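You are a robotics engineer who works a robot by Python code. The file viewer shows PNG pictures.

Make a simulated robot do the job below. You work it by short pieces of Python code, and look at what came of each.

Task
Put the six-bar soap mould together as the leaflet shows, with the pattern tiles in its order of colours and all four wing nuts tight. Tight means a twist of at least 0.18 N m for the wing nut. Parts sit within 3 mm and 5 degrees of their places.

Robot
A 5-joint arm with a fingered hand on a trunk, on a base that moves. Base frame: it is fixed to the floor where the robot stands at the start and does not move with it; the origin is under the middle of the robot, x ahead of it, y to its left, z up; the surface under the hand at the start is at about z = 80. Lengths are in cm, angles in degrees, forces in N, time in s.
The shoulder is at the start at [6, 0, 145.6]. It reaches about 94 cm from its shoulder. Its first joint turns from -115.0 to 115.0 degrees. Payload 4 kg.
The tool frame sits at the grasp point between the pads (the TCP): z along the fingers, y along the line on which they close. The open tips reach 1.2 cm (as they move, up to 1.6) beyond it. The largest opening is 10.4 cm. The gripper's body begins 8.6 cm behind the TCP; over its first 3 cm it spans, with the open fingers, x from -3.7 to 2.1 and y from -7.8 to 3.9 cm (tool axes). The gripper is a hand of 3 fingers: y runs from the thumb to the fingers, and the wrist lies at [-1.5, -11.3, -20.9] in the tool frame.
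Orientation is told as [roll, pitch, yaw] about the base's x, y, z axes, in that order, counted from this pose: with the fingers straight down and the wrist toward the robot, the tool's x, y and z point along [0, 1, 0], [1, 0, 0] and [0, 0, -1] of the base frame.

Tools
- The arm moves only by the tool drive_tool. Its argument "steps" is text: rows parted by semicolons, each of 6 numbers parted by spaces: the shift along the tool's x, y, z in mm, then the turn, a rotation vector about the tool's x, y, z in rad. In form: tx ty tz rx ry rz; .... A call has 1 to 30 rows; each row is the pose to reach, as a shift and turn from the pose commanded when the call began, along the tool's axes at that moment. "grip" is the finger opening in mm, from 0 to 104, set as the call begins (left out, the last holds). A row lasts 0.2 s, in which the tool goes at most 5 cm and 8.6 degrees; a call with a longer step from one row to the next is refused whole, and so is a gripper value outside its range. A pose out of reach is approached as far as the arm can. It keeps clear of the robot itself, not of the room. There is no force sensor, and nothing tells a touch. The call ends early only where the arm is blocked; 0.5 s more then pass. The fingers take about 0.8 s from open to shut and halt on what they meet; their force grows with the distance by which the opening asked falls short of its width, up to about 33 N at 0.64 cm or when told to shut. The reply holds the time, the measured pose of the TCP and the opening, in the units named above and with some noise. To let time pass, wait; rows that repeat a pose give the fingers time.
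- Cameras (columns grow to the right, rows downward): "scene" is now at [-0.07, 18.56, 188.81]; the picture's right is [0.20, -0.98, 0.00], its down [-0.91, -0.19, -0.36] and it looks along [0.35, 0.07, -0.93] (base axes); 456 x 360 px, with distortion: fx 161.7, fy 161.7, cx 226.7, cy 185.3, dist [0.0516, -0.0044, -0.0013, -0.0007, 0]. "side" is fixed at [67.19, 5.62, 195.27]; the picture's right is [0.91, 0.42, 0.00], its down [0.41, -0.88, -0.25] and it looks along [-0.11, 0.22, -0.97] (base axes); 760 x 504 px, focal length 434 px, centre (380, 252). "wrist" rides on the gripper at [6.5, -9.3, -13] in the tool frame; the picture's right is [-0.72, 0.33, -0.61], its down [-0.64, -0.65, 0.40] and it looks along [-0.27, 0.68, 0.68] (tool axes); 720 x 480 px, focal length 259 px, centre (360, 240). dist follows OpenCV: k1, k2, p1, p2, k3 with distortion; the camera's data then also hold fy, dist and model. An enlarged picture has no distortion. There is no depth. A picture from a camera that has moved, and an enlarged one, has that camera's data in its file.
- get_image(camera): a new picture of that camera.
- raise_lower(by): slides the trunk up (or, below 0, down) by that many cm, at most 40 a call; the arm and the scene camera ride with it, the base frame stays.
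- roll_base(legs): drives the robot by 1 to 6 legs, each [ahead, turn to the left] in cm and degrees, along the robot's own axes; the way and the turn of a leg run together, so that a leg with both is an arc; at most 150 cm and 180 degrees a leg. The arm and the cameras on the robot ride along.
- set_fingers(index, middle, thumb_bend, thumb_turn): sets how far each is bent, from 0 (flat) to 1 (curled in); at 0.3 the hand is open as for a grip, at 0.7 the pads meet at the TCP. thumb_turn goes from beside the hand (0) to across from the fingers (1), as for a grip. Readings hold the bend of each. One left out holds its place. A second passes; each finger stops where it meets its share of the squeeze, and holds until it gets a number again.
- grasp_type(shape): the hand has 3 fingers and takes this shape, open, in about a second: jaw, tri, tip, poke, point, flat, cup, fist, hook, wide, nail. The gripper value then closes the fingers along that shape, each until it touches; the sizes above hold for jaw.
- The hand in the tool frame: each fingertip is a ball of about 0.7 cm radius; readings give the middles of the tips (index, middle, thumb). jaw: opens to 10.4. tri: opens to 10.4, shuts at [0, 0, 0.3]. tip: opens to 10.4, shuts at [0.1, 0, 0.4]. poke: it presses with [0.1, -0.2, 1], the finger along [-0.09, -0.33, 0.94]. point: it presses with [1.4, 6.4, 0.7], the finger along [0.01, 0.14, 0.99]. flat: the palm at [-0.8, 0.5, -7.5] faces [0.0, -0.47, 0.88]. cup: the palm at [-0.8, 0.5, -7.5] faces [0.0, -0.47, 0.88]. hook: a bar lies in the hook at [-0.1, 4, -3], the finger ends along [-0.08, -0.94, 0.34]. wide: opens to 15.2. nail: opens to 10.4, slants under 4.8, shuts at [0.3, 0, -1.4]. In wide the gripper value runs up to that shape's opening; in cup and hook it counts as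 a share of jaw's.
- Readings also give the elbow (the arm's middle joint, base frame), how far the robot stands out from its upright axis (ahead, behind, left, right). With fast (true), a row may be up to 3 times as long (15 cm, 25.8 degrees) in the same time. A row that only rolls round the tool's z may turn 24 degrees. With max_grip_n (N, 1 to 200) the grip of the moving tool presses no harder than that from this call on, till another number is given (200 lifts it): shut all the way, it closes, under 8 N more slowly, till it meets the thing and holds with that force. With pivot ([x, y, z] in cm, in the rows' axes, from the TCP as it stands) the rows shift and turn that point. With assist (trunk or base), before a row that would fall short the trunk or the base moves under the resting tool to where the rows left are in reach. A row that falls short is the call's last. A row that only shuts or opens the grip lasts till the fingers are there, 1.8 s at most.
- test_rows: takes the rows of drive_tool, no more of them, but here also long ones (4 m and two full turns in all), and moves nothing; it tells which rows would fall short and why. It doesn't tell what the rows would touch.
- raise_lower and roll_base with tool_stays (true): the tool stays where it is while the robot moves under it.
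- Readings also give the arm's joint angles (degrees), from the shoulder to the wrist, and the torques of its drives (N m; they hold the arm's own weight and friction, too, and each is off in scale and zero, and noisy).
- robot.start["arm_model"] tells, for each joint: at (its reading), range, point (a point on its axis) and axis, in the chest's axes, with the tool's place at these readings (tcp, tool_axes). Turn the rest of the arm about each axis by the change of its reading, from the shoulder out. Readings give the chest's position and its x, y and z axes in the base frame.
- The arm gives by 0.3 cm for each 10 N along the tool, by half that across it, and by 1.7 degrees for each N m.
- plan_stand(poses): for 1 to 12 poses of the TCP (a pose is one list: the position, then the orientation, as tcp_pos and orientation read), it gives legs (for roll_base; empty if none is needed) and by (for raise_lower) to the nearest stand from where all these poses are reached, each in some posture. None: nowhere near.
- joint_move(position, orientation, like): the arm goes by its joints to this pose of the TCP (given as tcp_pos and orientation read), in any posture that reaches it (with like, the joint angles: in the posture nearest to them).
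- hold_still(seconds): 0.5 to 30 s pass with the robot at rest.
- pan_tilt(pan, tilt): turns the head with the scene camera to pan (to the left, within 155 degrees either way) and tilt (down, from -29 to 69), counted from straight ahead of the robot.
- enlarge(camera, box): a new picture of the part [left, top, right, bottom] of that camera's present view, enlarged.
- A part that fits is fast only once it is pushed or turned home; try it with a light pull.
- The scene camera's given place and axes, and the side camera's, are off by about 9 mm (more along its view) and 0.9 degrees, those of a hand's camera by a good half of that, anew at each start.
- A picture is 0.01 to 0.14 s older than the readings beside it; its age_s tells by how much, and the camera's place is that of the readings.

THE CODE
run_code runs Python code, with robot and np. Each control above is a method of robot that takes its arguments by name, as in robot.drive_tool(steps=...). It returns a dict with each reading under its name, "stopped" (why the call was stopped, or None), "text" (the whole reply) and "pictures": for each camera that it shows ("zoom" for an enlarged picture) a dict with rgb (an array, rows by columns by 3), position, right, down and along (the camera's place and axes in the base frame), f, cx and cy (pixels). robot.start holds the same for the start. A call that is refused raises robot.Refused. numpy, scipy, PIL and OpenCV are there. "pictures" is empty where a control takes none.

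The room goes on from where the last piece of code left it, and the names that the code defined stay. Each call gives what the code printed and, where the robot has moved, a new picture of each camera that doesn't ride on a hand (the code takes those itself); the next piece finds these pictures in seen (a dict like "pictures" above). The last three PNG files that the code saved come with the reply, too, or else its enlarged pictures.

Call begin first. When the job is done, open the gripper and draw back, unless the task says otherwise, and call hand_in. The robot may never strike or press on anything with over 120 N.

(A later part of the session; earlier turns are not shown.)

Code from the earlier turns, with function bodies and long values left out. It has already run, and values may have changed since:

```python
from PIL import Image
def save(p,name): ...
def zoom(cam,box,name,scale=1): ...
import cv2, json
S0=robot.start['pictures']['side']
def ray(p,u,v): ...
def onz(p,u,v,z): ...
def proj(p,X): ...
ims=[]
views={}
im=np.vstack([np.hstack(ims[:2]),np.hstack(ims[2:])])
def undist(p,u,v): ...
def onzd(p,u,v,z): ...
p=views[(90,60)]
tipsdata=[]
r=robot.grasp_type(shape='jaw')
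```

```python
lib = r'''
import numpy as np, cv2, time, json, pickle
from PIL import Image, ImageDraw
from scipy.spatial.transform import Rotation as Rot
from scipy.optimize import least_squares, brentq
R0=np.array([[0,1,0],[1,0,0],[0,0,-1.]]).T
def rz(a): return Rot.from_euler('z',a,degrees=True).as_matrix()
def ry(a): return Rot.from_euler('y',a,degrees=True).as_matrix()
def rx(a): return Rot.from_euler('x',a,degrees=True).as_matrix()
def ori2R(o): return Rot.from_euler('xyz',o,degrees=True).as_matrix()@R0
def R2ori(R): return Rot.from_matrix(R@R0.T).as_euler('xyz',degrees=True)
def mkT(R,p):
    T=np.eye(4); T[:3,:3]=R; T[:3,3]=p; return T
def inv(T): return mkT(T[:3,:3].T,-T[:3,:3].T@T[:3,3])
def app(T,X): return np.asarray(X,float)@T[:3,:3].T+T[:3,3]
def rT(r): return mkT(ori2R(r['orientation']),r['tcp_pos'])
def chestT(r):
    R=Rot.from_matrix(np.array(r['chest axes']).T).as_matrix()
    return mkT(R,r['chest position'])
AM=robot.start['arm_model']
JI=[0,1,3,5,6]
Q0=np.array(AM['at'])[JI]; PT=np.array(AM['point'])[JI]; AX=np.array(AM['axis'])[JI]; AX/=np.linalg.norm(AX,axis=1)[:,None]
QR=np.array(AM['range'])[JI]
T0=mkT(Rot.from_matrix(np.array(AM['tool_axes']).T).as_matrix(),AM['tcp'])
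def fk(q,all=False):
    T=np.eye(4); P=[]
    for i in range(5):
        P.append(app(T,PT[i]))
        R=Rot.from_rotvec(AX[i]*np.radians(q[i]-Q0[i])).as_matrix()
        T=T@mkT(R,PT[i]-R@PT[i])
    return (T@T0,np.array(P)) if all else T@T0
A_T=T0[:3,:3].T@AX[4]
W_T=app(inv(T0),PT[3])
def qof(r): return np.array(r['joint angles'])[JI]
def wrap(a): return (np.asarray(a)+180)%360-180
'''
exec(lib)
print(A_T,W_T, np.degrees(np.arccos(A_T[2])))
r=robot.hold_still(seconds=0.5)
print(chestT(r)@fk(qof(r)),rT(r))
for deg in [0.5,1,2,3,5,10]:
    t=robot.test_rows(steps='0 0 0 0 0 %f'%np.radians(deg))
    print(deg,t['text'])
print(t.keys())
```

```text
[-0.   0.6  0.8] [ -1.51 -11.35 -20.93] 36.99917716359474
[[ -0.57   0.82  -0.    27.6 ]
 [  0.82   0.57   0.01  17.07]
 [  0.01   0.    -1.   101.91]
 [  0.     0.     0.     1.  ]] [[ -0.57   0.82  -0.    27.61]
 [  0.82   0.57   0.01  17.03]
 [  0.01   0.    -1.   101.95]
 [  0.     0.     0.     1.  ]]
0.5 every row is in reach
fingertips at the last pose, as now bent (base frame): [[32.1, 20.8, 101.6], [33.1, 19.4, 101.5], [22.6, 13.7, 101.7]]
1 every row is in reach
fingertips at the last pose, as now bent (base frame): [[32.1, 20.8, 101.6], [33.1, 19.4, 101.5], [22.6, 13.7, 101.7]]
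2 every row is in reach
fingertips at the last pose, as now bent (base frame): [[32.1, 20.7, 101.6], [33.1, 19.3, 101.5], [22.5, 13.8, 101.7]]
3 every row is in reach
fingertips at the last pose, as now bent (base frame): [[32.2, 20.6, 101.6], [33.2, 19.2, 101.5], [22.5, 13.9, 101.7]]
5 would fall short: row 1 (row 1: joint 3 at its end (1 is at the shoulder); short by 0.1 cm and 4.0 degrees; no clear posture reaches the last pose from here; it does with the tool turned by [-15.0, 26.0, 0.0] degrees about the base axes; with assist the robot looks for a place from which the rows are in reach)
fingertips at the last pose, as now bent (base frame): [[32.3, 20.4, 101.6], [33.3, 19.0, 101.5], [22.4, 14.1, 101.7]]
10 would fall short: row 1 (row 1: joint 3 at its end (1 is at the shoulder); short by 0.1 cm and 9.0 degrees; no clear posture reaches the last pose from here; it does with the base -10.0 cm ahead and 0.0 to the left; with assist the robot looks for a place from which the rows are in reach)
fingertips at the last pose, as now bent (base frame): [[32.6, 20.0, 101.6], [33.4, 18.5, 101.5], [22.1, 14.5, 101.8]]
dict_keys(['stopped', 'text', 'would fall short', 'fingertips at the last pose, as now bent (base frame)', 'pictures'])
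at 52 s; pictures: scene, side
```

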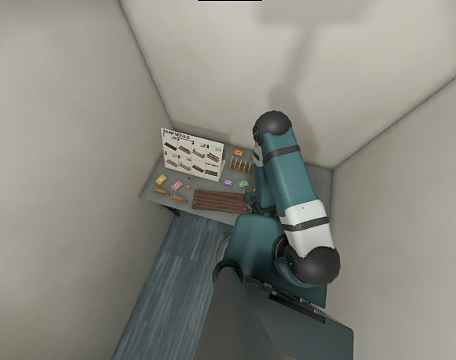

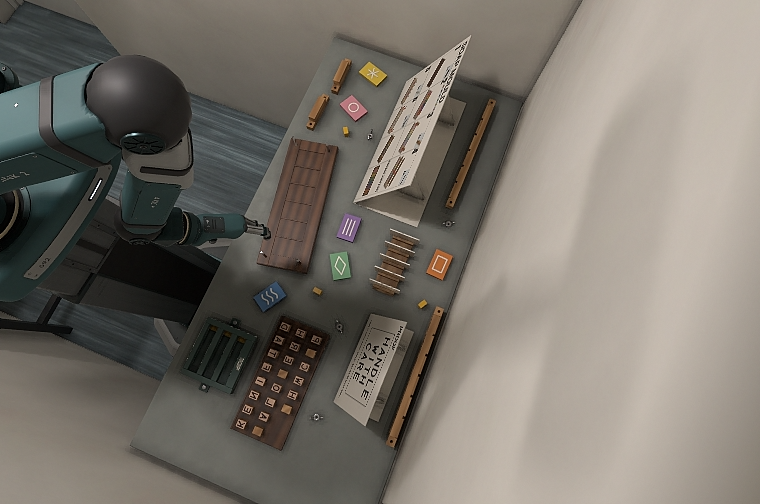

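```python
lib2 = r'''
SH=PT[1].copy()
_v1=PT[2]-PT[1]; _v2=PT[3]-PT[2]; _e=np.array([np.cos(np.radians(-Q0[0])),np.sin(np.radians(-Q0[0])),0])
L1=np.linalg.norm(_v1); L2=np.linalg.norm(_v2)
OFF1=np.degrees(np.arctan2(_v1@_e,_v1[2]))-Q0[1]
OFF2=np.degrees(np.arctan2(_v2@_e,_v2[2]))%360-Q0[1]-Q0[2]
A_T=np.array([0,np.sin(np.radians(37)),np.cos(np.radians(37))])
class G: pass
def upd(r):
    if 'tcp_pos' in r:
        G.r=r; G.T=rT(r); G.C=chestT(r); G.q=qof(r)
    return r
def mkC(x,y,h,z=None):
    return mkT(rz(h),[x,y,G.C[2,3] if z is None else z])
def plane_res(T,C):
    Tl=inv(C)@T; W=app(Tl,W_T); a=Tl[:3,:3]@A_T
    e=(W-SH)[:2]; e=e/np.linalg.norm(e)
    return e[0]*a[1]-e[1]*a[0]
def ik(T,C=None):
    C=G.C if C is None else C
    Tl=inv(C)@T; W=app(Tl,W_T)-SH; a=Tl[:3,:3]@A_T
    psi=np.arctan2(W[1],W[0]); e=np.array([np.cos(psi),np.sin(psi),0]); n=np.array([-e[1],e[0],0])
    rr=np.hypot(W[0],W[1]); d=np.hypot(rr,W[2])
    if d>L1+L2-1e-6: return None
    g=np.degrees(np.arctan2(rr,W[2]))
    al=np.degrees(np.arccos(np.clip((L1**2+d*d-L2**2)/(2*L1*d),-1,1))); be=np.degrees(np.arccos(np.clip((L2**2+d*d-L1**2)/(2*L2*d),-1,1)))
    q2=g-al-OFF1; q4=g+be-OFF2-q2
    f3=np.degrees(np.arctan2(a@e,a[2]))%360
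    q6=f3-q2-q4
    x=Tl[:3,0]; q7=np.degrees(np.arctan2(np.cross(n,x)@a,n@x))
    return np.array([-np.degrees(psi),q2,q4,q6,q7])
def qok(q,m=1.0):
    return q is not None and np.all(q>QR[:,0]+m) and np.all(q<QR[:,1]-m)
def tiltR(roll=0,pitch=0): return ry(pitch)@rx(roll)@R0
def solve(p,Rt=None,pt=(0,0,0),C=None,near=None,flip=False):
    """pose with tool point pt at p, orientation Rz(yaw)@Rt, yaw such that it is reachable"""
    C=G.C if C is None else C
    Rt=R0 if Rt is None else Rt
    p=np.asarray(p,float); pt=np.asarray(pt,float)
    def mk(y):
        R=rz(y)@Rt; return mkT(R,p-R@pt)
    if near is None:
        s=app(C,SH); az=np.degrees(np.arctan2(p[1]-s[1],p[0]-s[0]))
        a=Rt@A_T; near=az-np.degrees(np.arctan2(a[1],a[0]))+(180 if flip else 0)
    y=near
    for i in range(30):
        f=plane_res(mk(y),C); df=(plane_res(mk(y+0.01),C)-f)/0.01
        st=np.clip(-f/df,-15,15); y+=st
        if abs(st)<1e-5: break
    return mk(y)
def rows_of(Ts,Tc):
    out=[]
    for T in Ts:
        D=inv(Tc)@T
        out.append('%.2f %.2f %.2f %.5f %.5f %.5f'%(*(D[:3,3]*10),*Rot.from_matrix(D[:3,:3]).as_rotvec()))
    return '; '.join(out)
def perr(A,B):
    return B[:3,3]-A[:3,3], np.degrees(Rot.from_matrix(B[:3,:3]@A[:3,:3].T).as_rotvec())
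class Stop(Exception): pass
def drive(Ts,grip=None,n=None,quiet=True,strict=True):
    for i in range(0,len(Ts),30):
        ch=Ts[i:i+30]; kw={}
        if grip is not None and i==0: kw['grip']=float(grip)
        if n is not None and i==0: kw['max_grip_n']=n
        r=upd(robot.drive_tool(steps=rows_of(ch,G.Tc),**kw))
        G.Tc=ch[-1].copy()
        if r['stopped']:
            print('STOPPED',r['stopped']); print(r['text']); G.Tc=G.T.copy()
            if strict: raise Stop(r['stopped'])
            return r
    if not quiet: st()
    return r
def st():
    dp,dr=perr(G.Tc,G.T)
    print('tcp',G.T[:3,3],'ori',np.array(G.r['orientation']),'err',dp,dr,'gap',G.r['finger_gap'],'q',G.q,'cz %.2f'%G.C[2,3])
def linpath(Ta,Tb,step=2.5,astep=5.0,pt=(0,0,0),C=None):
    """straight line of tool point pt, yaw re-solved on the way"""
    pa,pb=app(Ta,pt),app(Tb,pt)
    rv=Rot.from_matrix(Tb[:3,:3]@Ta[:3,:3].T).as_rotvec()
    n=int(max(1,np.ceil(np.linalg.norm(pb-pa)/step),np.ceil(np.degrees(np.linalg.norm(rv))/astep)))
    out=[]
    for k in range(1,n+1):
        s=k/n; R=Rot.from_rotvec(rv*s).as_matrix()@Ta[:3,:3]; p=pa+(pb-pa)*s
        out.append(project(mkT(R,p-R@np.asarray(pt,float)),pt,C) if k<n else Tb)
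    return out
def project(T,pt=(0,0,0),C=None):
    """nearest reachable pose keeping the tool point"""
    C=G.C if C is None else C
    p=app(T,pt); pt=np.asarray(pt,float); R=T[:3,:3].copy()
    a=R@A_T
    if np.hypot(a[0],a[1])>0.3: return solve(p,R,pt,C,near=0.0)
    for i in range(10):
        f=plane_res(mkT(R,p-R@pt),C); g=np.zeros(3)
        for j in range(3):
            R2=Rot.from_rotvec(np.eye(3)[j]*1e-4).as_matrix()@R; g[j]=(plane_res(mkT(R2,p-R2@pt),C)-f)/1e-4
        R=Rot.from_rotvec(-f*g/(g@g)).as_matrix()@R
    return mkT(R,p-R@pt)
def checkq(Ts,C=None):
    for T in Ts:
        q=ik(T,C)
        if not qok(q,0.3): raise Stop('joint limit %s at %s'%(q,T[:3,3]))
def goto(T,step=2.5,astep=5.0,pt=(0,0,0),grip=None,n=None,quiet=False,hold=0):
    Ts=linpath(G.Tc,T,step,astep,pt); checkq(Ts)
    return drive(Ts+[T]*hold,grip,n,quiet)
def shot(cam='wrist'):
    r=robot.get_image(camera=cam); return r['pictures'][cam]
def save(p,name,scale=1):
    im=Image.fromarray(np.asarray(p['rgb'] if isinstance(p,dict) else p).astype(np.uint8))
    if scale!=1: im=im.resize((int(im.width*scale),int(im.height*scale)),Image.LANCZOS)
    im.save(name)
'''
exec(lib2)
upd(robot.hold_still(seconds=0.5)); G.Tc=G.T.copy()
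print(ik(G.T),G.q,plane_res(G.T,G.C),L1,L2,OFF1,OFF2)
T=solve([30,22,102]); print(R2ori(T[:3,:3]),ik(T))
goto(T)
T=solve([30,32,100]); print(R2ori(T[:3,:3]),ik(T))
goto(T)
p=shot(); save(p,'a.png',1.5)
print(G.r['text'])
```

```text
[-34.95  68.97 145.26 -71.23   0.52] [-35.1  69.2 145.2 -71.4   0.6] 0.002078875409343872 34.13488098704901 35.661662888878304 6.27490200698665 -6.014709805016423
[ 0.    0.   39.85] [-39.86  64.48 139.52 -61.01   0.01]
tcp [ 30.05  22.08 101.97] ori [ 0.1  0.1 39.8] err [ 0.05  0.08 -0.03] [ 0.01  0.14 -0.05] gap 10.39 q [-40.   64.5 139.3 -60.7   0.2] cz 145.59
[ 0.    0.   50.95] [-50.96  65.27 126.75 -49.05   0.01]
tcp [ 29.89  32.18 100.05] ori [ 0.2  0.2 51.1] err [-0.11  0.18  0.05] [-0.03  0.28  0.15] gap 10.39 q [-51.1  65.2 126.5 -48.3   0.1] cz 145.59
time_s: 54.7
tcp_pos: [29.89, 32.18, 100.05]
orientation: [0.2, 0.2, 51.1]
finger_gap: 10.39
shape: jaw
bend: [0.3, 0.3, 0.3, 0.97]
fingertips: [[0.59, 5.88, 0.33], [-1.13, 5.89, 0.38], [-0.04, -6.01, 0.19]]
joint angles: [-51.1, 65.2, 0.0, 126.5, 0.0, -48.3, 0.1]
joint torques: [-1.52, -12.33, 0.65, -0.83, 0.13, -0.49, 0.08]
elbow: [26.46, 25.3, 156.53]
joints allow a turn about the tool's z of: [0.0, 0.0]
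trunk travel left (down, up): [-96.9, 2.1]
robot x, y, heading: [0.12, 0.01, 0.0]
stands out: [36.3, 28.6, 38.3, 32.6]
chest position: [-0.04, 0.04, 145.59]
chest axes: [[1.0, 0.0, 0.0], [0.0, 1.0, -0.0004], [0.0, 0.0004, 1.0]]
head pan, tilt: [19.9, 67.9]
at 55 s; pictures: scene, side, a.png
```

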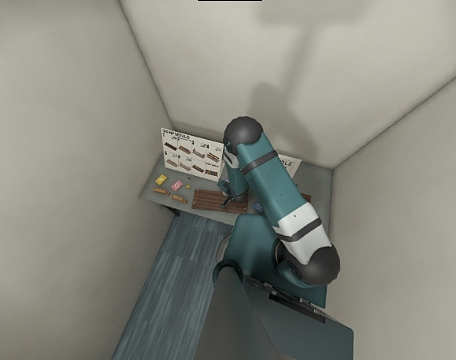

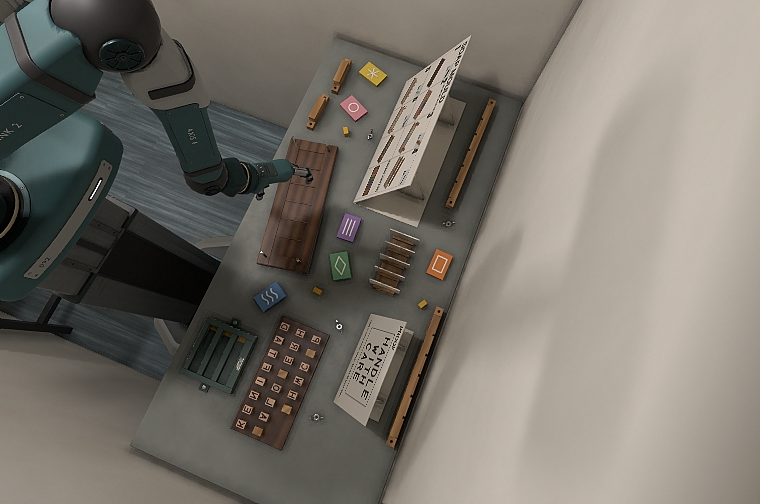

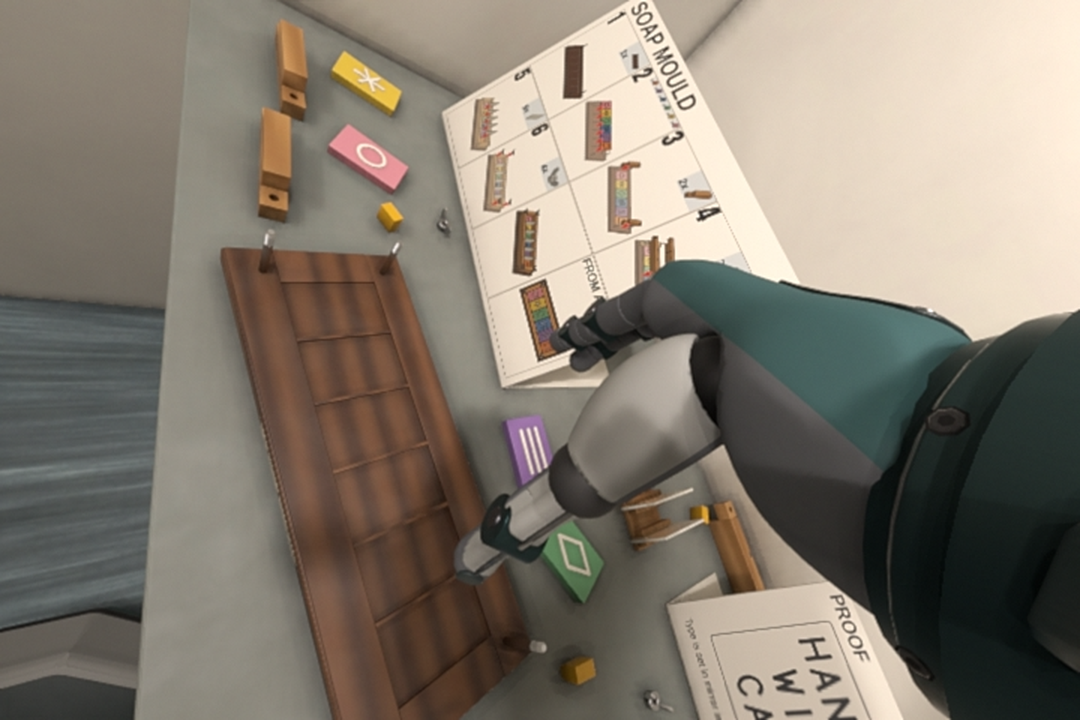

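```python
t=time.time()
p=zoom('wrist',[320,15,420,125],'a.png',1.5)
print(time.time()-t,{k:v for k,v in p.items() if k!='rgb'})
p=zoom('wrist',[140,140,320,260],'b.png',1.5)
p=zoom('wrist',[320,170,420,250],'c.png',1.5)
r=robot.hold_still(seconds=0.5); upd(r); st()
```

```text
1.4327161312103271 {'position': array([ 19.14,  29.14, 113.  ]), 'right': array([ 0.77, -0.2 ,  0.61]), 'down': array([ 0.09, -0.91, -0.4 ]), 'along': array([ 0.64,  0.36, -0.68]), 'f': 1131.5, 'cx': 316.4, 'cy': 981.8, 'age_s': 0.017}
tcp [ 29.87  32.16 100.07] ori [ 0.2  0.2 51.1] err [-0.13  0.16  0.07] [-0.03  0.28  0.15] gap 10.39 q [-51.1  65.2 126.5 -48.4   0.2] cz 145.59
at 55 s; pictures: scene, side, a.png, b.png, c.png
```

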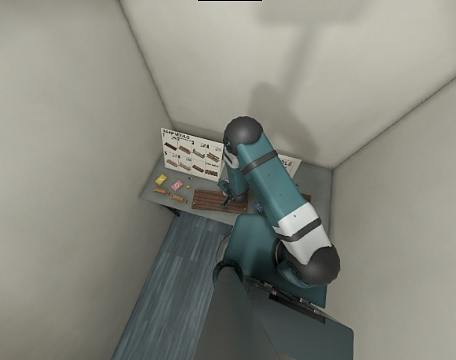

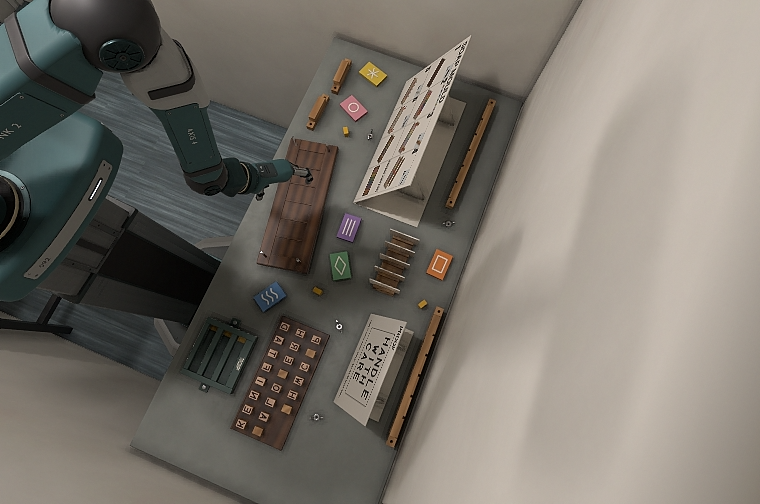

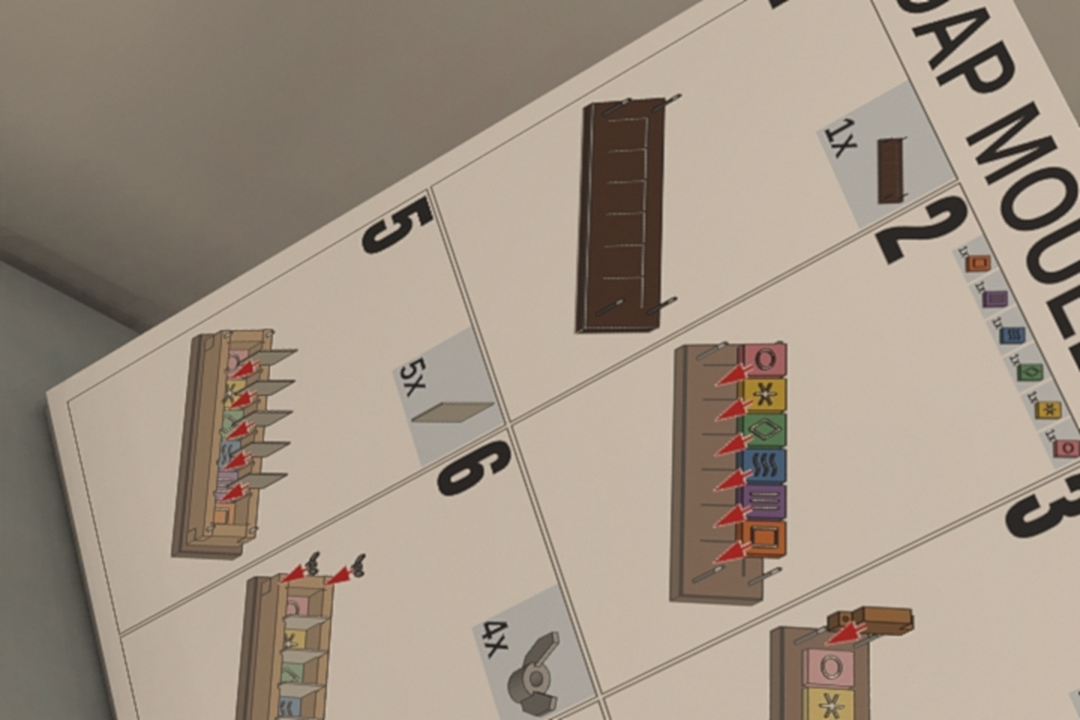

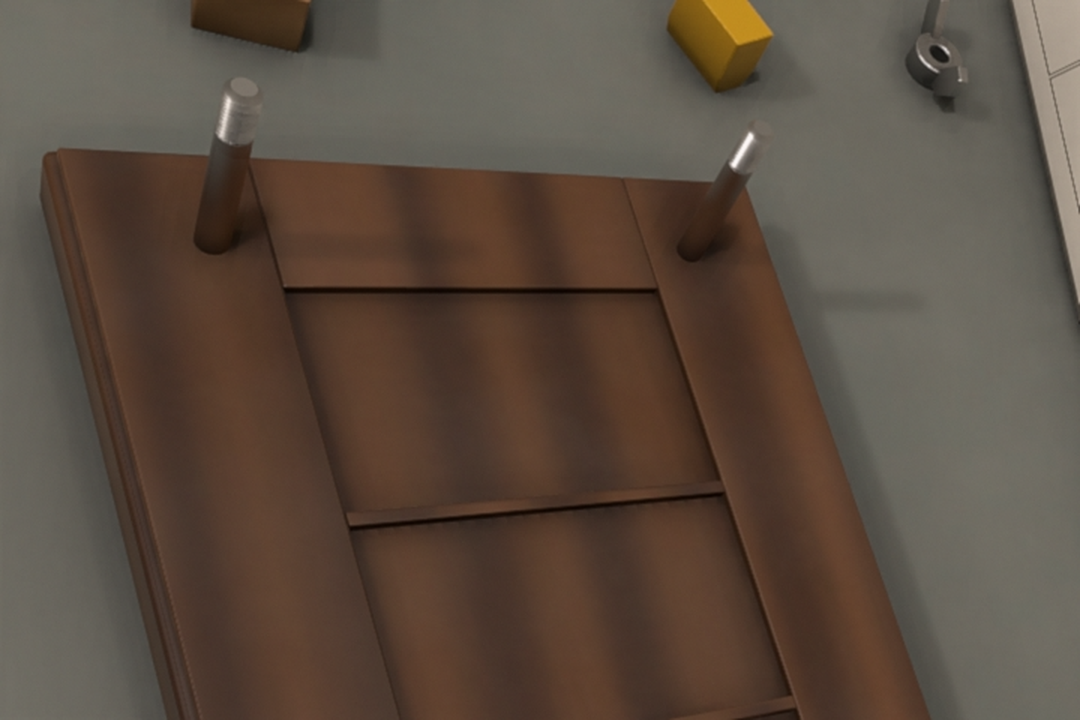

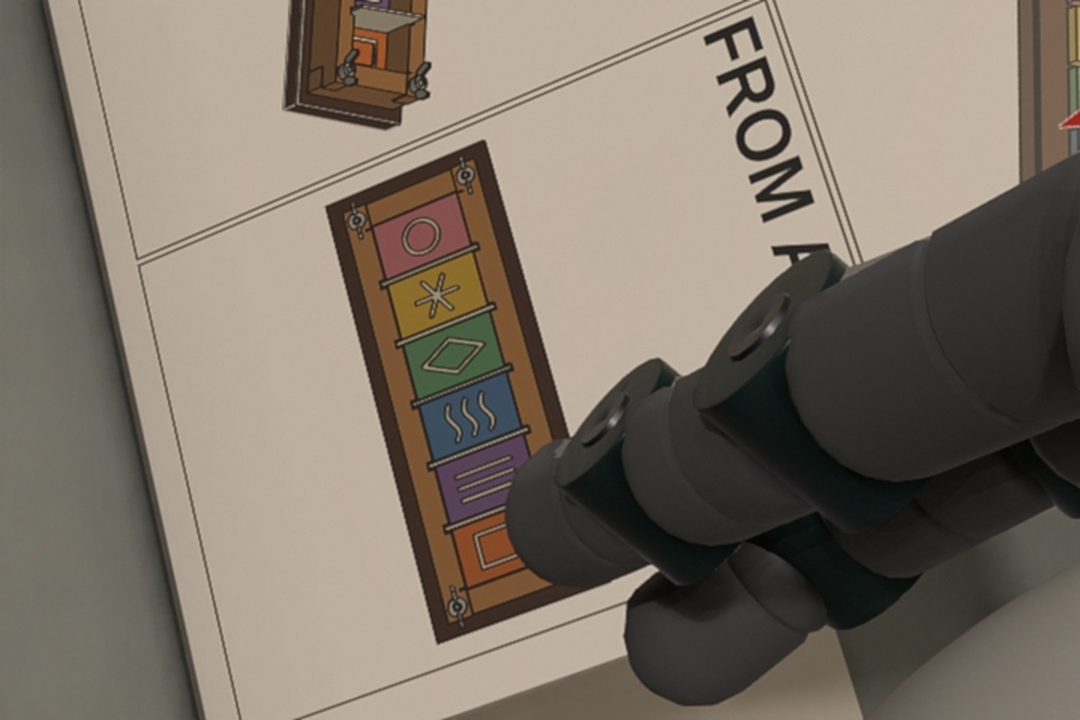

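```python
def tri(obs):
    A=np.zeros((3,3)); b=np.zeros(3); R=[]
    for p,u,v in obs:
        u,v=undist(p,u,v)
        o,d=ray(p,u,v); M=np.eye(3)-np.outer(d,d); A+=M; b+=M@o; R.append((o,M))
    X=np.linalg.solve(A,b)
    return X,[round(float(np.linalg.norm(M@(X-o))),2) for o,M in R]
W0={'position':np.array([16.18,17.18,114.96]),'right':np.array([0.6786,-0.4105,0.6091]),'down':np.array([-0.1739,-0.8955,-0.4097]),'along':np.array([0.7136,0.1721,-0.6791]),'f':259.3,'cx':360.,'cy':240.}
W1=shot()
SC0=robot.start['pictures']['scene']
print('leaf top right',tri([(S0,413.5,185.5),(W0,442,63)]))
print('leaf top left',tri([(S0,471,36),(SC0,142,134)]))
print('leaf bot left',tri([(S0,396.5,81),(W1,443/1.5,113/1.5)]))
print('leaf bot right',tri([(S0,354,202),(W1,502/1.5,386/1.5)]))
print('proof top left',tri([(S0,407.5,322),(W1,843/1.5,580/1.5)]))
print('proof bot left',tri([(S0,371,314),(W1,667/1.5,604/1.5)]))
print('stud NL top',tri([(S0,293.7,137.3),(W1,140+242/6,140+91/6)]))
print('stud FL top',tri([(S0,327.8,143.3),(W1,140+760/6,140+128/6)]))
print('stud NL bot',tri([(S0,296.9,145),(W1,140+214/6,140+240/6)]))
```

```text
leaf top right (array([ 57.76,  43.03, 106.71]), [0.1, 0.1])
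leaf top left (array([ 54.43,  84.03, 105.74]), [0.83, 0.83])
leaf bot left (array([38.23, 79.42, 84.44]), [0.92, 0.92])
leaf bot right (array([42.18, 42.  , 81.79]), [0.11, 0.11])
proof top left (array([69.08, 16.77, 96.06]), [0.32, 0.32])
proof bot left (array([59.95, 16.53, 80.93]), [0.62, 0.62])
stud NL top (array([20.91, 49.26, 88.79]), [0.28, 0.28])
stud FL top (array([29.77, 51.97, 88.12]), [0.17, 0.17])
stud NL bot (array([21.  , 49.23, 84.6 ]), [0.28, 0.28])
at 55 s; pictures: none, as the robot has not moved
```

```python
lib3=r'''
def seg_pts(a,b,r0,r1,n):
    return [(np.array(a)+(np.array(b)-np.array(a))*s,r0+(r1-r0)*s) for s in np.linspace(0,1,n)]
def hand_spheres(gap=10.4):
    h=gap/2+0.7
    S=seg_pts(W_T,W_T+A_T*8,5.5,4.6,3)+seg_pts(W_T+A_T*10,W_T+A_T*17,4.2,3.2,4)
    S+=[(np.array([6.5,-9.3,-13.]),2.2),(np.array([4.5,-9.5,-15.]),2.5)]
    S+=seg_pts([-0.3,1.5,-7],[-0.3,max(h*0.6+2,3),-3],2.3,1.9,3)+seg_pts([-0.3,max(h*0.6+2,3),-3],[-0.3,h,0.3],1.9,0.8,3)
    S+=seg_pts([0,-4,-9],[0,-(h*0.6+2.2),-3.5],2.3,1.2,3)+seg_pts([0,-(h*0.6+2.2),-3.5],[0,-h,0.3],1.2,0.75,3)
    return np.array([s[0] for s in S]),np.array([s[1] for s in S])
def quad_dist(P,o,u,v):
    o=np.array(o,float);u=np.array(u,float)-o;v=np.array(v,float)-o
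    d=P-o; a=np.clip(d@u/(u@u),0,1); b=np.clip(d@v/(v@v),0,1)
    return np.linalg.norm(d-a[:,None]*u-b[:,None]*v,axis=1)
OBS={'leaf':([42,42.2,80.5],[39.4,84.2,80.5],[57.6,43.1,106.6]),'proof':([59.8,16.3,80.5],[61.2,-7.7,80.5],[69.1,16.8,96.1])}
WALLS={'back':([79.2,26,0],[-0.9982,-0.059,0]),'left':([12.5,89.3,0],[0.059,-0.9982,0]),'right':([20,-37.8,0],[-0.059,0.9982,0])}
def body(T,C=None,gap=10.4):
    C=G.C if C is None else C
    P,R=hand_spheres(gap); P=app(T,P)
    q=ik(T,C)
    if q is not None:
        _,J=fk(q,True); J=app(C,J)
        S=seg_pts(J[3],J[2],5.8,7.5,8)+seg_pts(J[2],J[1],8,8,6)
        P=np.vstack([P,[s[0] for s in S]]); R=np.r_[R,[s[1] for s in S]]
    return P,R
def clear(T,C=None,gap=10.4):
    P,R=body(T,C,gap); out={}
    for k,qd in OBS.items(): out[k]=round(float(np.min(quad_dist(P,*qd)-R)),1)
    for k,(o,n) in WALLS.items(): out[k]=round(float(np.min((P-o)@np.array(n)-R)),1)
    out['z']=round(float(np.min(P[:,2]-R)),1)
    return out
def pclear(Ts,C=None,gap=10.4):
    cs=[clear(T,C,gap) for T in Ts]
    return {k:min(c[k] for c in cs) for k in cs[0]}
def jpath(Ta,Tb,C=None,step=2.5,astep=5.0):
    C=G.C if C is None else C
    qa,qb=ik(Ta,C),ik(Tb,C); n=1
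    while True:
        Ts=[C@fk(qa+(qb-qa)*k/n) for k in range(n+1)]
        if all(np.linalg.norm(perr(a,b)[0])<=step and np.linalg.norm(perr(a,b)[1])<=astep for a,b in zip(Ts,Ts[1:])): break
        n=int(n*1.3)+1
    return Ts[1:-1]+[Tb]
def mosaic(cam,box,n,m=None):
    m=n if m is None else m
    l,t,r,b=box; out=[]
    for i in range(n):
        for j in range(m):
            out.append(robot.enlarge(camera=cam,box=[l+(r-l)*i/n,t+(b-t)*j/m,l+(r-l)*(i+1)/n,t+(b-t)*(j+1)/m])['pictures']['zoom'])
    return out
'''
exec(lib3)
cal=[]
poses=[([30,32,100],0,0),([28,45,96],0,0),([33,25,96],0,0),([40,15,100],0,0),([33,20,100],25,0),([30,40,98],-25,0),([30,35,98],0,22),([33,30,100],0,-15),([38,0,100],0,10),([28,42,100],30,15)]
Tp=G.Tc
for p,ro,pi in poses:
    T=solve(p,tiltR(ro,pi)); Ts=linpath(Tp,T)
    print(p,ro,pi,ik(T),qok(ik(T)),all(qok(ik(x)) for x in Ts),pclear(Ts)); Tp=T
```

```text
[30, 32, 100] 0 0 [-50.95  65.28 126.73 -49.02   0.01] True True {'leaf': 17.1, 'proof': 37.0, 'back': 42.9, 'left': 52.4, 'right': 30.5, 'z': 98.9}
[28, 45, 96] 0 0 [-62.2   72.56 104.97 -34.55   0.01] True True {'leaf': 16.0, 'proof': 38.3, 'back': 43.3, 'left': 38.7, 'right': 30.5, 'z': 94.9}
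[33, 25, 96] 0 0 [-40.44  73.51 125.7  -56.22   0.01] True True {'leaf': 13.9, 'proof': 28.6, 'back': 39.7, 'left': 41.0, 'right': 30.5, 'z': 94.9}
[40, 15, 100] 0 0 [-21.49  66.06 130.79 -53.86   0.02] True True {'leaf': 18.3, 'proof': 21.2, 'back': 32.5, 'left': 62.1, 'right': 30.5, 'z': 95.6}
[33, 20, 100] 25 0 [-30.8   75.31 135.92 -74.87  37.78] True True {'leaf': 25.0, 'proof': 22.0, 'back': 33.4, 'left': 65.2, 'right': 30.5, 'z': 98.8}
[30, 40, 98] -25 0 [-60.21  70.74 115.52 -49.9  -37.76] True True {'leaf': 16.2, 'proof': 27.6, 'back': 37.2, 'left': 42.7, 'right': 30.5, 'z': 96.7}
[30, 35, 98] 0 22 [-53.51  65.03 108.97  -9.     0.03] True True {'leaf': 14.6, 'proof': 37.2, 'back': 42.4, 'left': 43.1, 'right': 30.5, 'z': 94.7}
[33, 30, 100] 0 -15 [-45.86  73.56 128.09 -73.66   0.01] True True {'leaf': 14.7, 'proof': 33.9, 'back': 40.4, 'left': 49.4, 'right': 30.5, 'z': 95.4}
[38, 0, 100] 0 10 [  2.66  63.44 134.82 -45.26   0.03] True True {'leaf': 17.2, 'proof': 23.1, 'back': 34.2, 'left': 58.1, 'right': 27.2, 'z': 97.6}
[28, 42, 100] 30 15 [-57.74  67.14 116.15 -37.83  58.44] True True {'leaf': 15.1, 'proof': 23.5, 'back': 34.6, 'left': 46.5, 'right': 29.3, 'z': 97.3}
at 55 s; pictures: none, as the robot has not moved
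```

```python
t=time.time()
for p,ro,pi in poses:
    T=solve(p,tiltR(ro,pi)); goto(T,quiet=True)
    upd(robot.hold_still(seconds=0.7)); st()
    full=shot()
    ms=mosaic('wrist',[0,0,480,480],2,3)
    cal.append(dict(r={k:v for k,v in G.r.items() if k!='pictures'},Tc=G.Tc.copy(),full=full,ms=ms))
print(time.time()-t)
pickle.dump(cal,open('cal.pkl','wb'))
im=np.vstack([np.hstack([np.asarray(c['full']['rgb']) for c in cal[i:i+3]]) for i in (0,3,6)])
save(im,'a.png',0.75)
```

```text
tcp [ 29.87  32.15 100.07] ori [ 0.2  0.2 51.1] err [-0.13  0.15  0.07] [-0.03  0.28  0.15] gap 10.39 q [-51.1  65.2 126.5 -48.5   0.2] cz 145.59
tcp [27.94 45.15 95.86] ori [ 0.2  0.  62.1] err [-0.06  0.15 -0.14] [ 0.09  0.18 -0.1 ] gap 10.39 q [-62.3  73.  104.5 -34.5   0.3] cz 145.59
tcp [33.13 24.98 95.93] ori [ 0.  -0.1 40.5] err [ 0.13 -0.02 -0.07] [ 0.06 -0.08  0.09] gap 10.39 q [-40.3  73.9 125.5 -56.5  -0.2] cz 145.59
tcp [40.18 15.04 99.97] ori [ 0.   0.  21.2] err [ 0.18  0.04 -0.03] [ 0.    0.   -0.28] gap 10.39 q [-21.3  66.  130.8 -53.9  -0.1] cz 145.59
tcp [ 32.99  19.89 100.08] ori [24.9  0.1  1.5] err [-0.01 -0.11  0.08] [-0.1   0.1  -0.01] gap 10.39 q [-30.8  75.3 136.  -74.9  37.7] cz 145.59
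tcp [30.1  39.89 98.06] ori [-25.1   0.1  89.4] err [ 0.1  -0.11  0.06] [-0.1  -0.1  -0.11] gap 10.39 q [-60.2  70.8 115.6 -50.  -37.8] cz 145.59
tcp [29.78 35.15 97.95] ori [ 0.  21.9 53.4] err [-0.22  0.15 -0.05] [ 0.08 -0.06 -0.08] gap 10.39 q [-53.7  65.2 109.   -9.4   0.2] cz 145.59
tcp [33.13 30.1  99.98] ori [ -0.1 -15.1  45.8] err [ 0.13  0.1  -0.02] [ 0.   -0.14 -0.08] gap 10.39 q [-45.9  73.7 127.9 -73.7   0. ] cz 145.59
tcp [ 38.26   0.09 100.12] ori [ 0.1 10.1 -2.6] err [0.26 0.09 0.12] [0.1  0.1  0.07] gap 10.39 q [  2.5  63.2 134.6 -44.6   0.1] cz 145.59
tcp [ 27.92  42.07 100.08] ori [29.7 15.3 12.9] err [-0.08  0.07  0.08] [-0.35  0.23 -0.11] gap 10.39 q [-57.9  67.  116.2 -37.5  58.6] cz 145.54
56.70836281776428
at 86 s; pictures: scene, side, a.png
```

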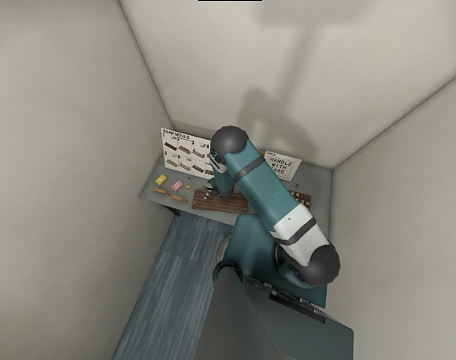

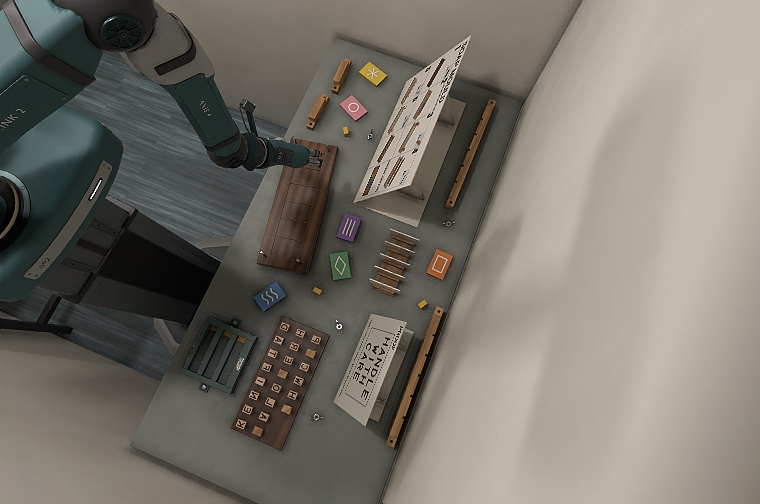

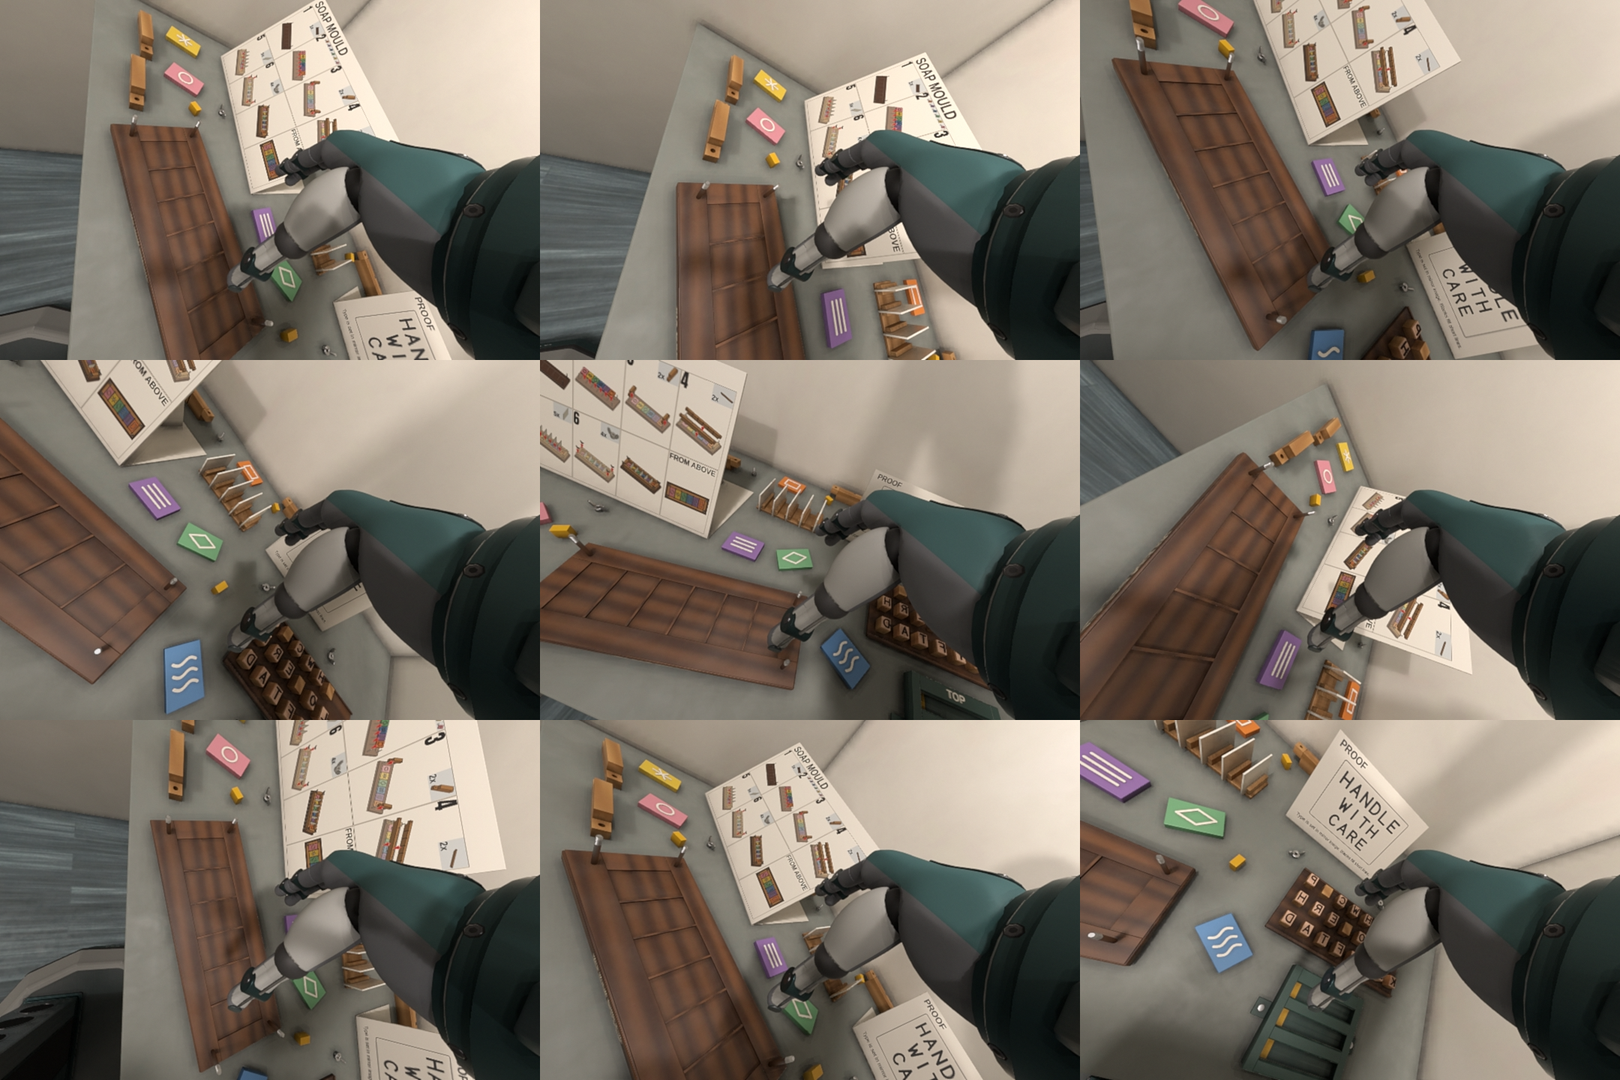

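```python
sift=cv2.SIFT_create(contrastThreshold=0.025)
def camT(p): 
    R=np.array([p['right'],p['down'],p['along']],float).T
    return mkT(Rot.from_matrix(R).as_matrix(),p['position'])
handpoly=np.array([[720,200],[640,215],[540,180],[440,165],[360,210],[365,260],[355,305],[295,365],[305,400],[350,385],[400,355],[480,300],[520,380],[600,450],[620,480],[720,480]],np.float32)
def feats(ms,mask=True):
    X=[];D=[];SZ=[]
    for p in ms:
        g=cv2.cvtColor(np.asarray(p['rgb']).astype(np.uint8),cv2.COLOR_RGB2GRAY)
        k,d=sift.detectAndCompute(g,None)
        if d is None: continue
        for kk,dd in zip(k,d):
            x=(kk.pt[0]+0.25-p['cx'])/p['f']; y=(kk.pt[1]+0.25-p['cy'])/p['f']
            if kk.size>25: continue
            if mask and cv2.pointPolygonTest(handpoly,(float(x*259.3+360),float(y*259.3+240)),True)>-3: continue
            X.append((x,y)); D.append(np.sqrt(dd/dd.sum())); SZ.append(kk.size)
    return np.array(X),np.array(D,np.float32)
FE=[feats(c['ms']) for c in cal]
print([len(f[0]) for f in FE])
CT=[camT(c['full']) for c in cal]
HE0=np.mean([inv(rT(c['r']))@T for c,T in zip(cal,CT)],0); print(HE0)
def tri2(T1,x1,T2,x2):
    d1=T1[:3,:3]@np.r_[x1,1]; d2=T2[:3,:3]@np.r_[x2,1]; d1/=np.linalg.norm(d1); d2/=np.linalg.norm(d2)
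    s=np.linalg.lstsq(np.c_[d1,-d2],T2[:3,3]-T1[:3,3],rcond=None)[0]
    a=T1[:3,3]+s[0]*d1;b=T2[:3,3]+s[1]*d2
    return (a+b)/2,np.linalg.norm(a-b),s
bf=cv2.BFMatcher()
pairs=[]
for i in range(10):
    for j in range(i+1,10):
        m=bf.knnMatch(FE[i][1],FE[j][1],k=2); n=0
        for a,b in m:
            if a.distance<0.78*b.distance:
                X,e,s=tri2(CT[i],FE[i][0][a.queryIdx],CT[j],FE[j][0][a.trainIdx])
                if e<0.6 and s.min()>10 and 77<X[2]<110 and 10<X[0]<85:
                    pairs.append((i,a.queryIdx,j,a.trainIdx,X)); n+=1
        print(n,end=' ')
    print()
```

```text
[1865, 924, 1905, 1699, 2809, 987, 1466, 2131, 1490, 2209]
[[ -0.72  -0.64  -0.27   6.52]
 [  0.33  -0.65   0.68  -9.29]
 [ -0.61   0.4    0.68 -12.93]
 [  0.     0.     0.     1.  ]]
158 366 34 275 15 231 572 22 333 
57 14 60 65 83 152 1 5 
173 551 105 228 520 37 513 
241 52 38 91 54 91 
26 301 34 18 627 
19 67 0 5 
123 1 287 
35 348 
0
at 86 s; pictures: none, as the robot has not moved
```

```python
par={}
def find(a):
    while par.setdefault(a,a)!=a:
        par[a]=par[par[a]]; a=par[a]
    return a
for i,a,j,b,X in pairs: par[find((i,a))]=find((j,b))
tr={}
for k in list(par): tr.setdefault(find(k),[]).append(k)
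tracks=[t for t in tr.values() if len(set(i for i,_ in t))==len(t) and len(t)>=3]
print(len(tracks))
oi=np.array([i for t in tracks for i,a in t]); ot=np.array([k for k,t in enumerate(tracks) for _ in t]); ox=np.array([FE[i][0][a] for t in tracks for i,a in t])
def dT(v): return mkT(Rot.from_rotvec(np.radians(v[3:6])).as_matrix(),v[:3])
def triall(Ts,w=None):
    Ts=np.array(Ts); d=np.einsum('nij,nj->ni',Ts[oi,:3,:3],np.c_[ox,np.ones(len(ox))]); d/=np.linalg.norm(d,axis=1)[:,None]
    M=np.eye(3)-d[:,:,None]*d[:,None,:]
    if w is not None: M=M*w[:,None,None]
    A=np.zeros((len(tracks),3,3)); b=np.zeros((len(tracks),3))
    np.add.at(A,ot,M); np.add.at(b,ot,np.einsum('nij,nj->ni',M,Ts[oi,:3,3]))
    X=np.linalg.solve(A+1e-9*np.eye(3),b[:,:,None])[:,:,0]
    Xc=np.einsum('nji,nj->ni',Ts[oi,:3,:3],X[ot]-Ts[oi,:3,3])
    return X,(Xc[:,:2]/Xc[:,2:]-ox)*259.3
def f1(v): return triall([T@dT(v) for T in CT])[1].ravel()
print('before',np.median(np.abs(f1(np.zeros(6)))))
s=least_squares(f1,np.zeros(6),loss='cauchy',f_scale=0.3); print(s.x,np.median(np.abs(s.fun)))
def f2(v):
    Ts=[T@dT(v[:6])@dT(v[6+6*i:12+6*i]) for i,T in enumerate(CT)]
    e=triall(Ts)[1].ravel(); e=np.sign(e)*np.sqrt(np.log1p((e/0.2)**2))
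    return np.r_[e*0.5,(v[6:].reshape(-1,6)/np.array([.03,.03,.03,.06,.06,.06])).ravel()]
s2=least_squares(f2,np.r_[s.x,np.zeros(60)],max_nfev=40); print(s2.x[:6]); print(s2.x[6:].reshape(-1,6))
CT2=[T@dT(s2.x[:6])@dT(s2.x[6+6*i:12+6*i]) for i,T in enumerate(CT)]
X3,e=triall(CT2); print(np.median(np.abs(e)))
```

```text
950
before 1.2128408438658513
[-0.08  0.27 -1.06 -0.04 -0.32 -0.42] 0.2471750234410658
[-0.13  0.26 -0.84 -0.17 -0.48 -0.47]
[[-0.01 -0.02 -0.04 -0.04 -0.02 -0.04]
 [ 0.01  0.03  0.05 -0.09 -0.03 -0.04]
 [-0.01 -0.09  0.05  0.06 -0.   -0.05]
 [ 0.01  0.01 -0.04  0.    0.   -0.01]
 [ 0.06  0.04  0.02 -0.03  0.04 -0.01]
 [-0.   -0.01 -0.    0.05  0.01  0.06]
 [ 0.02  0.08 -0.03 -0.01  0.08  0.02]
 [-0.06 -0.    0.02  0.03 -0.08  0.08]
 [-0.   -0.   -0.    0.03 -0.01 -0.  ]
 [-0.01 -0.03 -0.01  0.01  0.   -0.01]]
0.043204461334326094
at 86 s; pictures: none, as the robot has not moved
```

```python
ox0=ox.copy()
_,e=triall(CT2); good=np.ones(len(tracks),bool)
bad=np.unique(ot[np.linalg.norm(e,axis=1)>0.35]); good[bad]=False
tracks=[t for t,g in zip(tracks,good) if g]; print(len(tracks))
oi=np.array([i for t in tracks for i,a in t]); ot=np.array([k for k,t in enumerate(tracks) for _ in t]); ox0=np.array([FE[i][0][a] for t in tracks for i,a in t])
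def f3(v,intr):
    global ox
    ox=ox0*(1+v[66]*0.01+v[67]*0.01*(ox0**2).sum(1,keepdims=True))+v[68:70]/259.3 if intr else ox0
    Ts=[T@dT(v[:6])@dT(v[6+6*i:12+6*i]) for i,T in enumerate(CT)]
    e=triall(Ts)[1].ravel()
    return np.r_[e/0.15,(v[6:66].reshape(-1,6)/np.array([.03,.03,.03,.05,.05,.05])).ravel(),v[66:]*0.01]
for intr in (True,False):
    s3=least_squares(f3,np.r_[s2.x,0,0,0,0],args=(intr,),max_nfev=30)
    cov=np.linalg.inv(s3.jac.T@s3.jac)
    print(intr,s3.cost,s3.x[:6],s3.x[66:],'sd',np.sqrt(np.diag(cov))[:6],np.sqrt(np.diag(cov))[66:]); print(s3.x[6:66].reshape(-1,6).std(0))
HEC=s3.x[:6].copy()
CT2=[T@dT(s3.x[:6])@dT(s3.x[6+6*i:12+6*i]) for i,T in enumerate(CT)]
def withT(p,T):
    q=dict(p); q['position']=T[:3,3]; q['right']=T[:3,0]; q['down']=T[:3,1]; q['along']=T[:3,2]; return q
p=zoom('wrist',[280,190,460,400],'a.png')
def drawtips(p,r,Tcam,sc=2):
    im=Image.fromarray(np.asarray(p['rgb']).astype(np.uint8)); im=im.resize((im.width*sc,im.height*sc),Image.LANCZOS); d=ImageDraw.Draw(im)
    for T,col in Tcam:
        q=withT(p,T)
        for t in r['fingertips']:
            X=app(rT(r),t); v=X-T[:3,3]; v/=np.linalg.norm(v); a=np.cross(v,[0,0,1]); a/=np.linalg.norm(a); b=np.cross(v,a)
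            P=proj(q,[X+0.7*(a*np.cos(t)+b*np.sin(t)) for t in np.linspace(0,6.283,40)])*sc
            d.line([tuple(x) for x in P],fill=col)
    return im
drawtips(p,G.r,[(camT(p),'red'),(camT(p)@dT(HEC),'lime')]).save('a.png')
```

```text
786
True 679.0834427485919 [-0.13  0.27 -0.83 -0.14 -0.46 -0.48] [ 0.03  0.01 -0.08  0.1 ] sd [0.03 0.02 0.05 0.04 0.03 0.05] [0.06 0.03 0.1  0.08]
[0.04 0.05 0.04 0.04 0.04 0.04]
False 679.9815650979439 [-0.14  0.28 -0.83 -0.15 -0.48 -0.48] [0. 0. 0. 0.] sd [0.03 0.02 0.05 0.04 0.03 0.05] [100. 100. 100. 100.]
[0.03 0.05 0.04 0.04 0.04 0.04]
at 86 s; pictures: a.png
```

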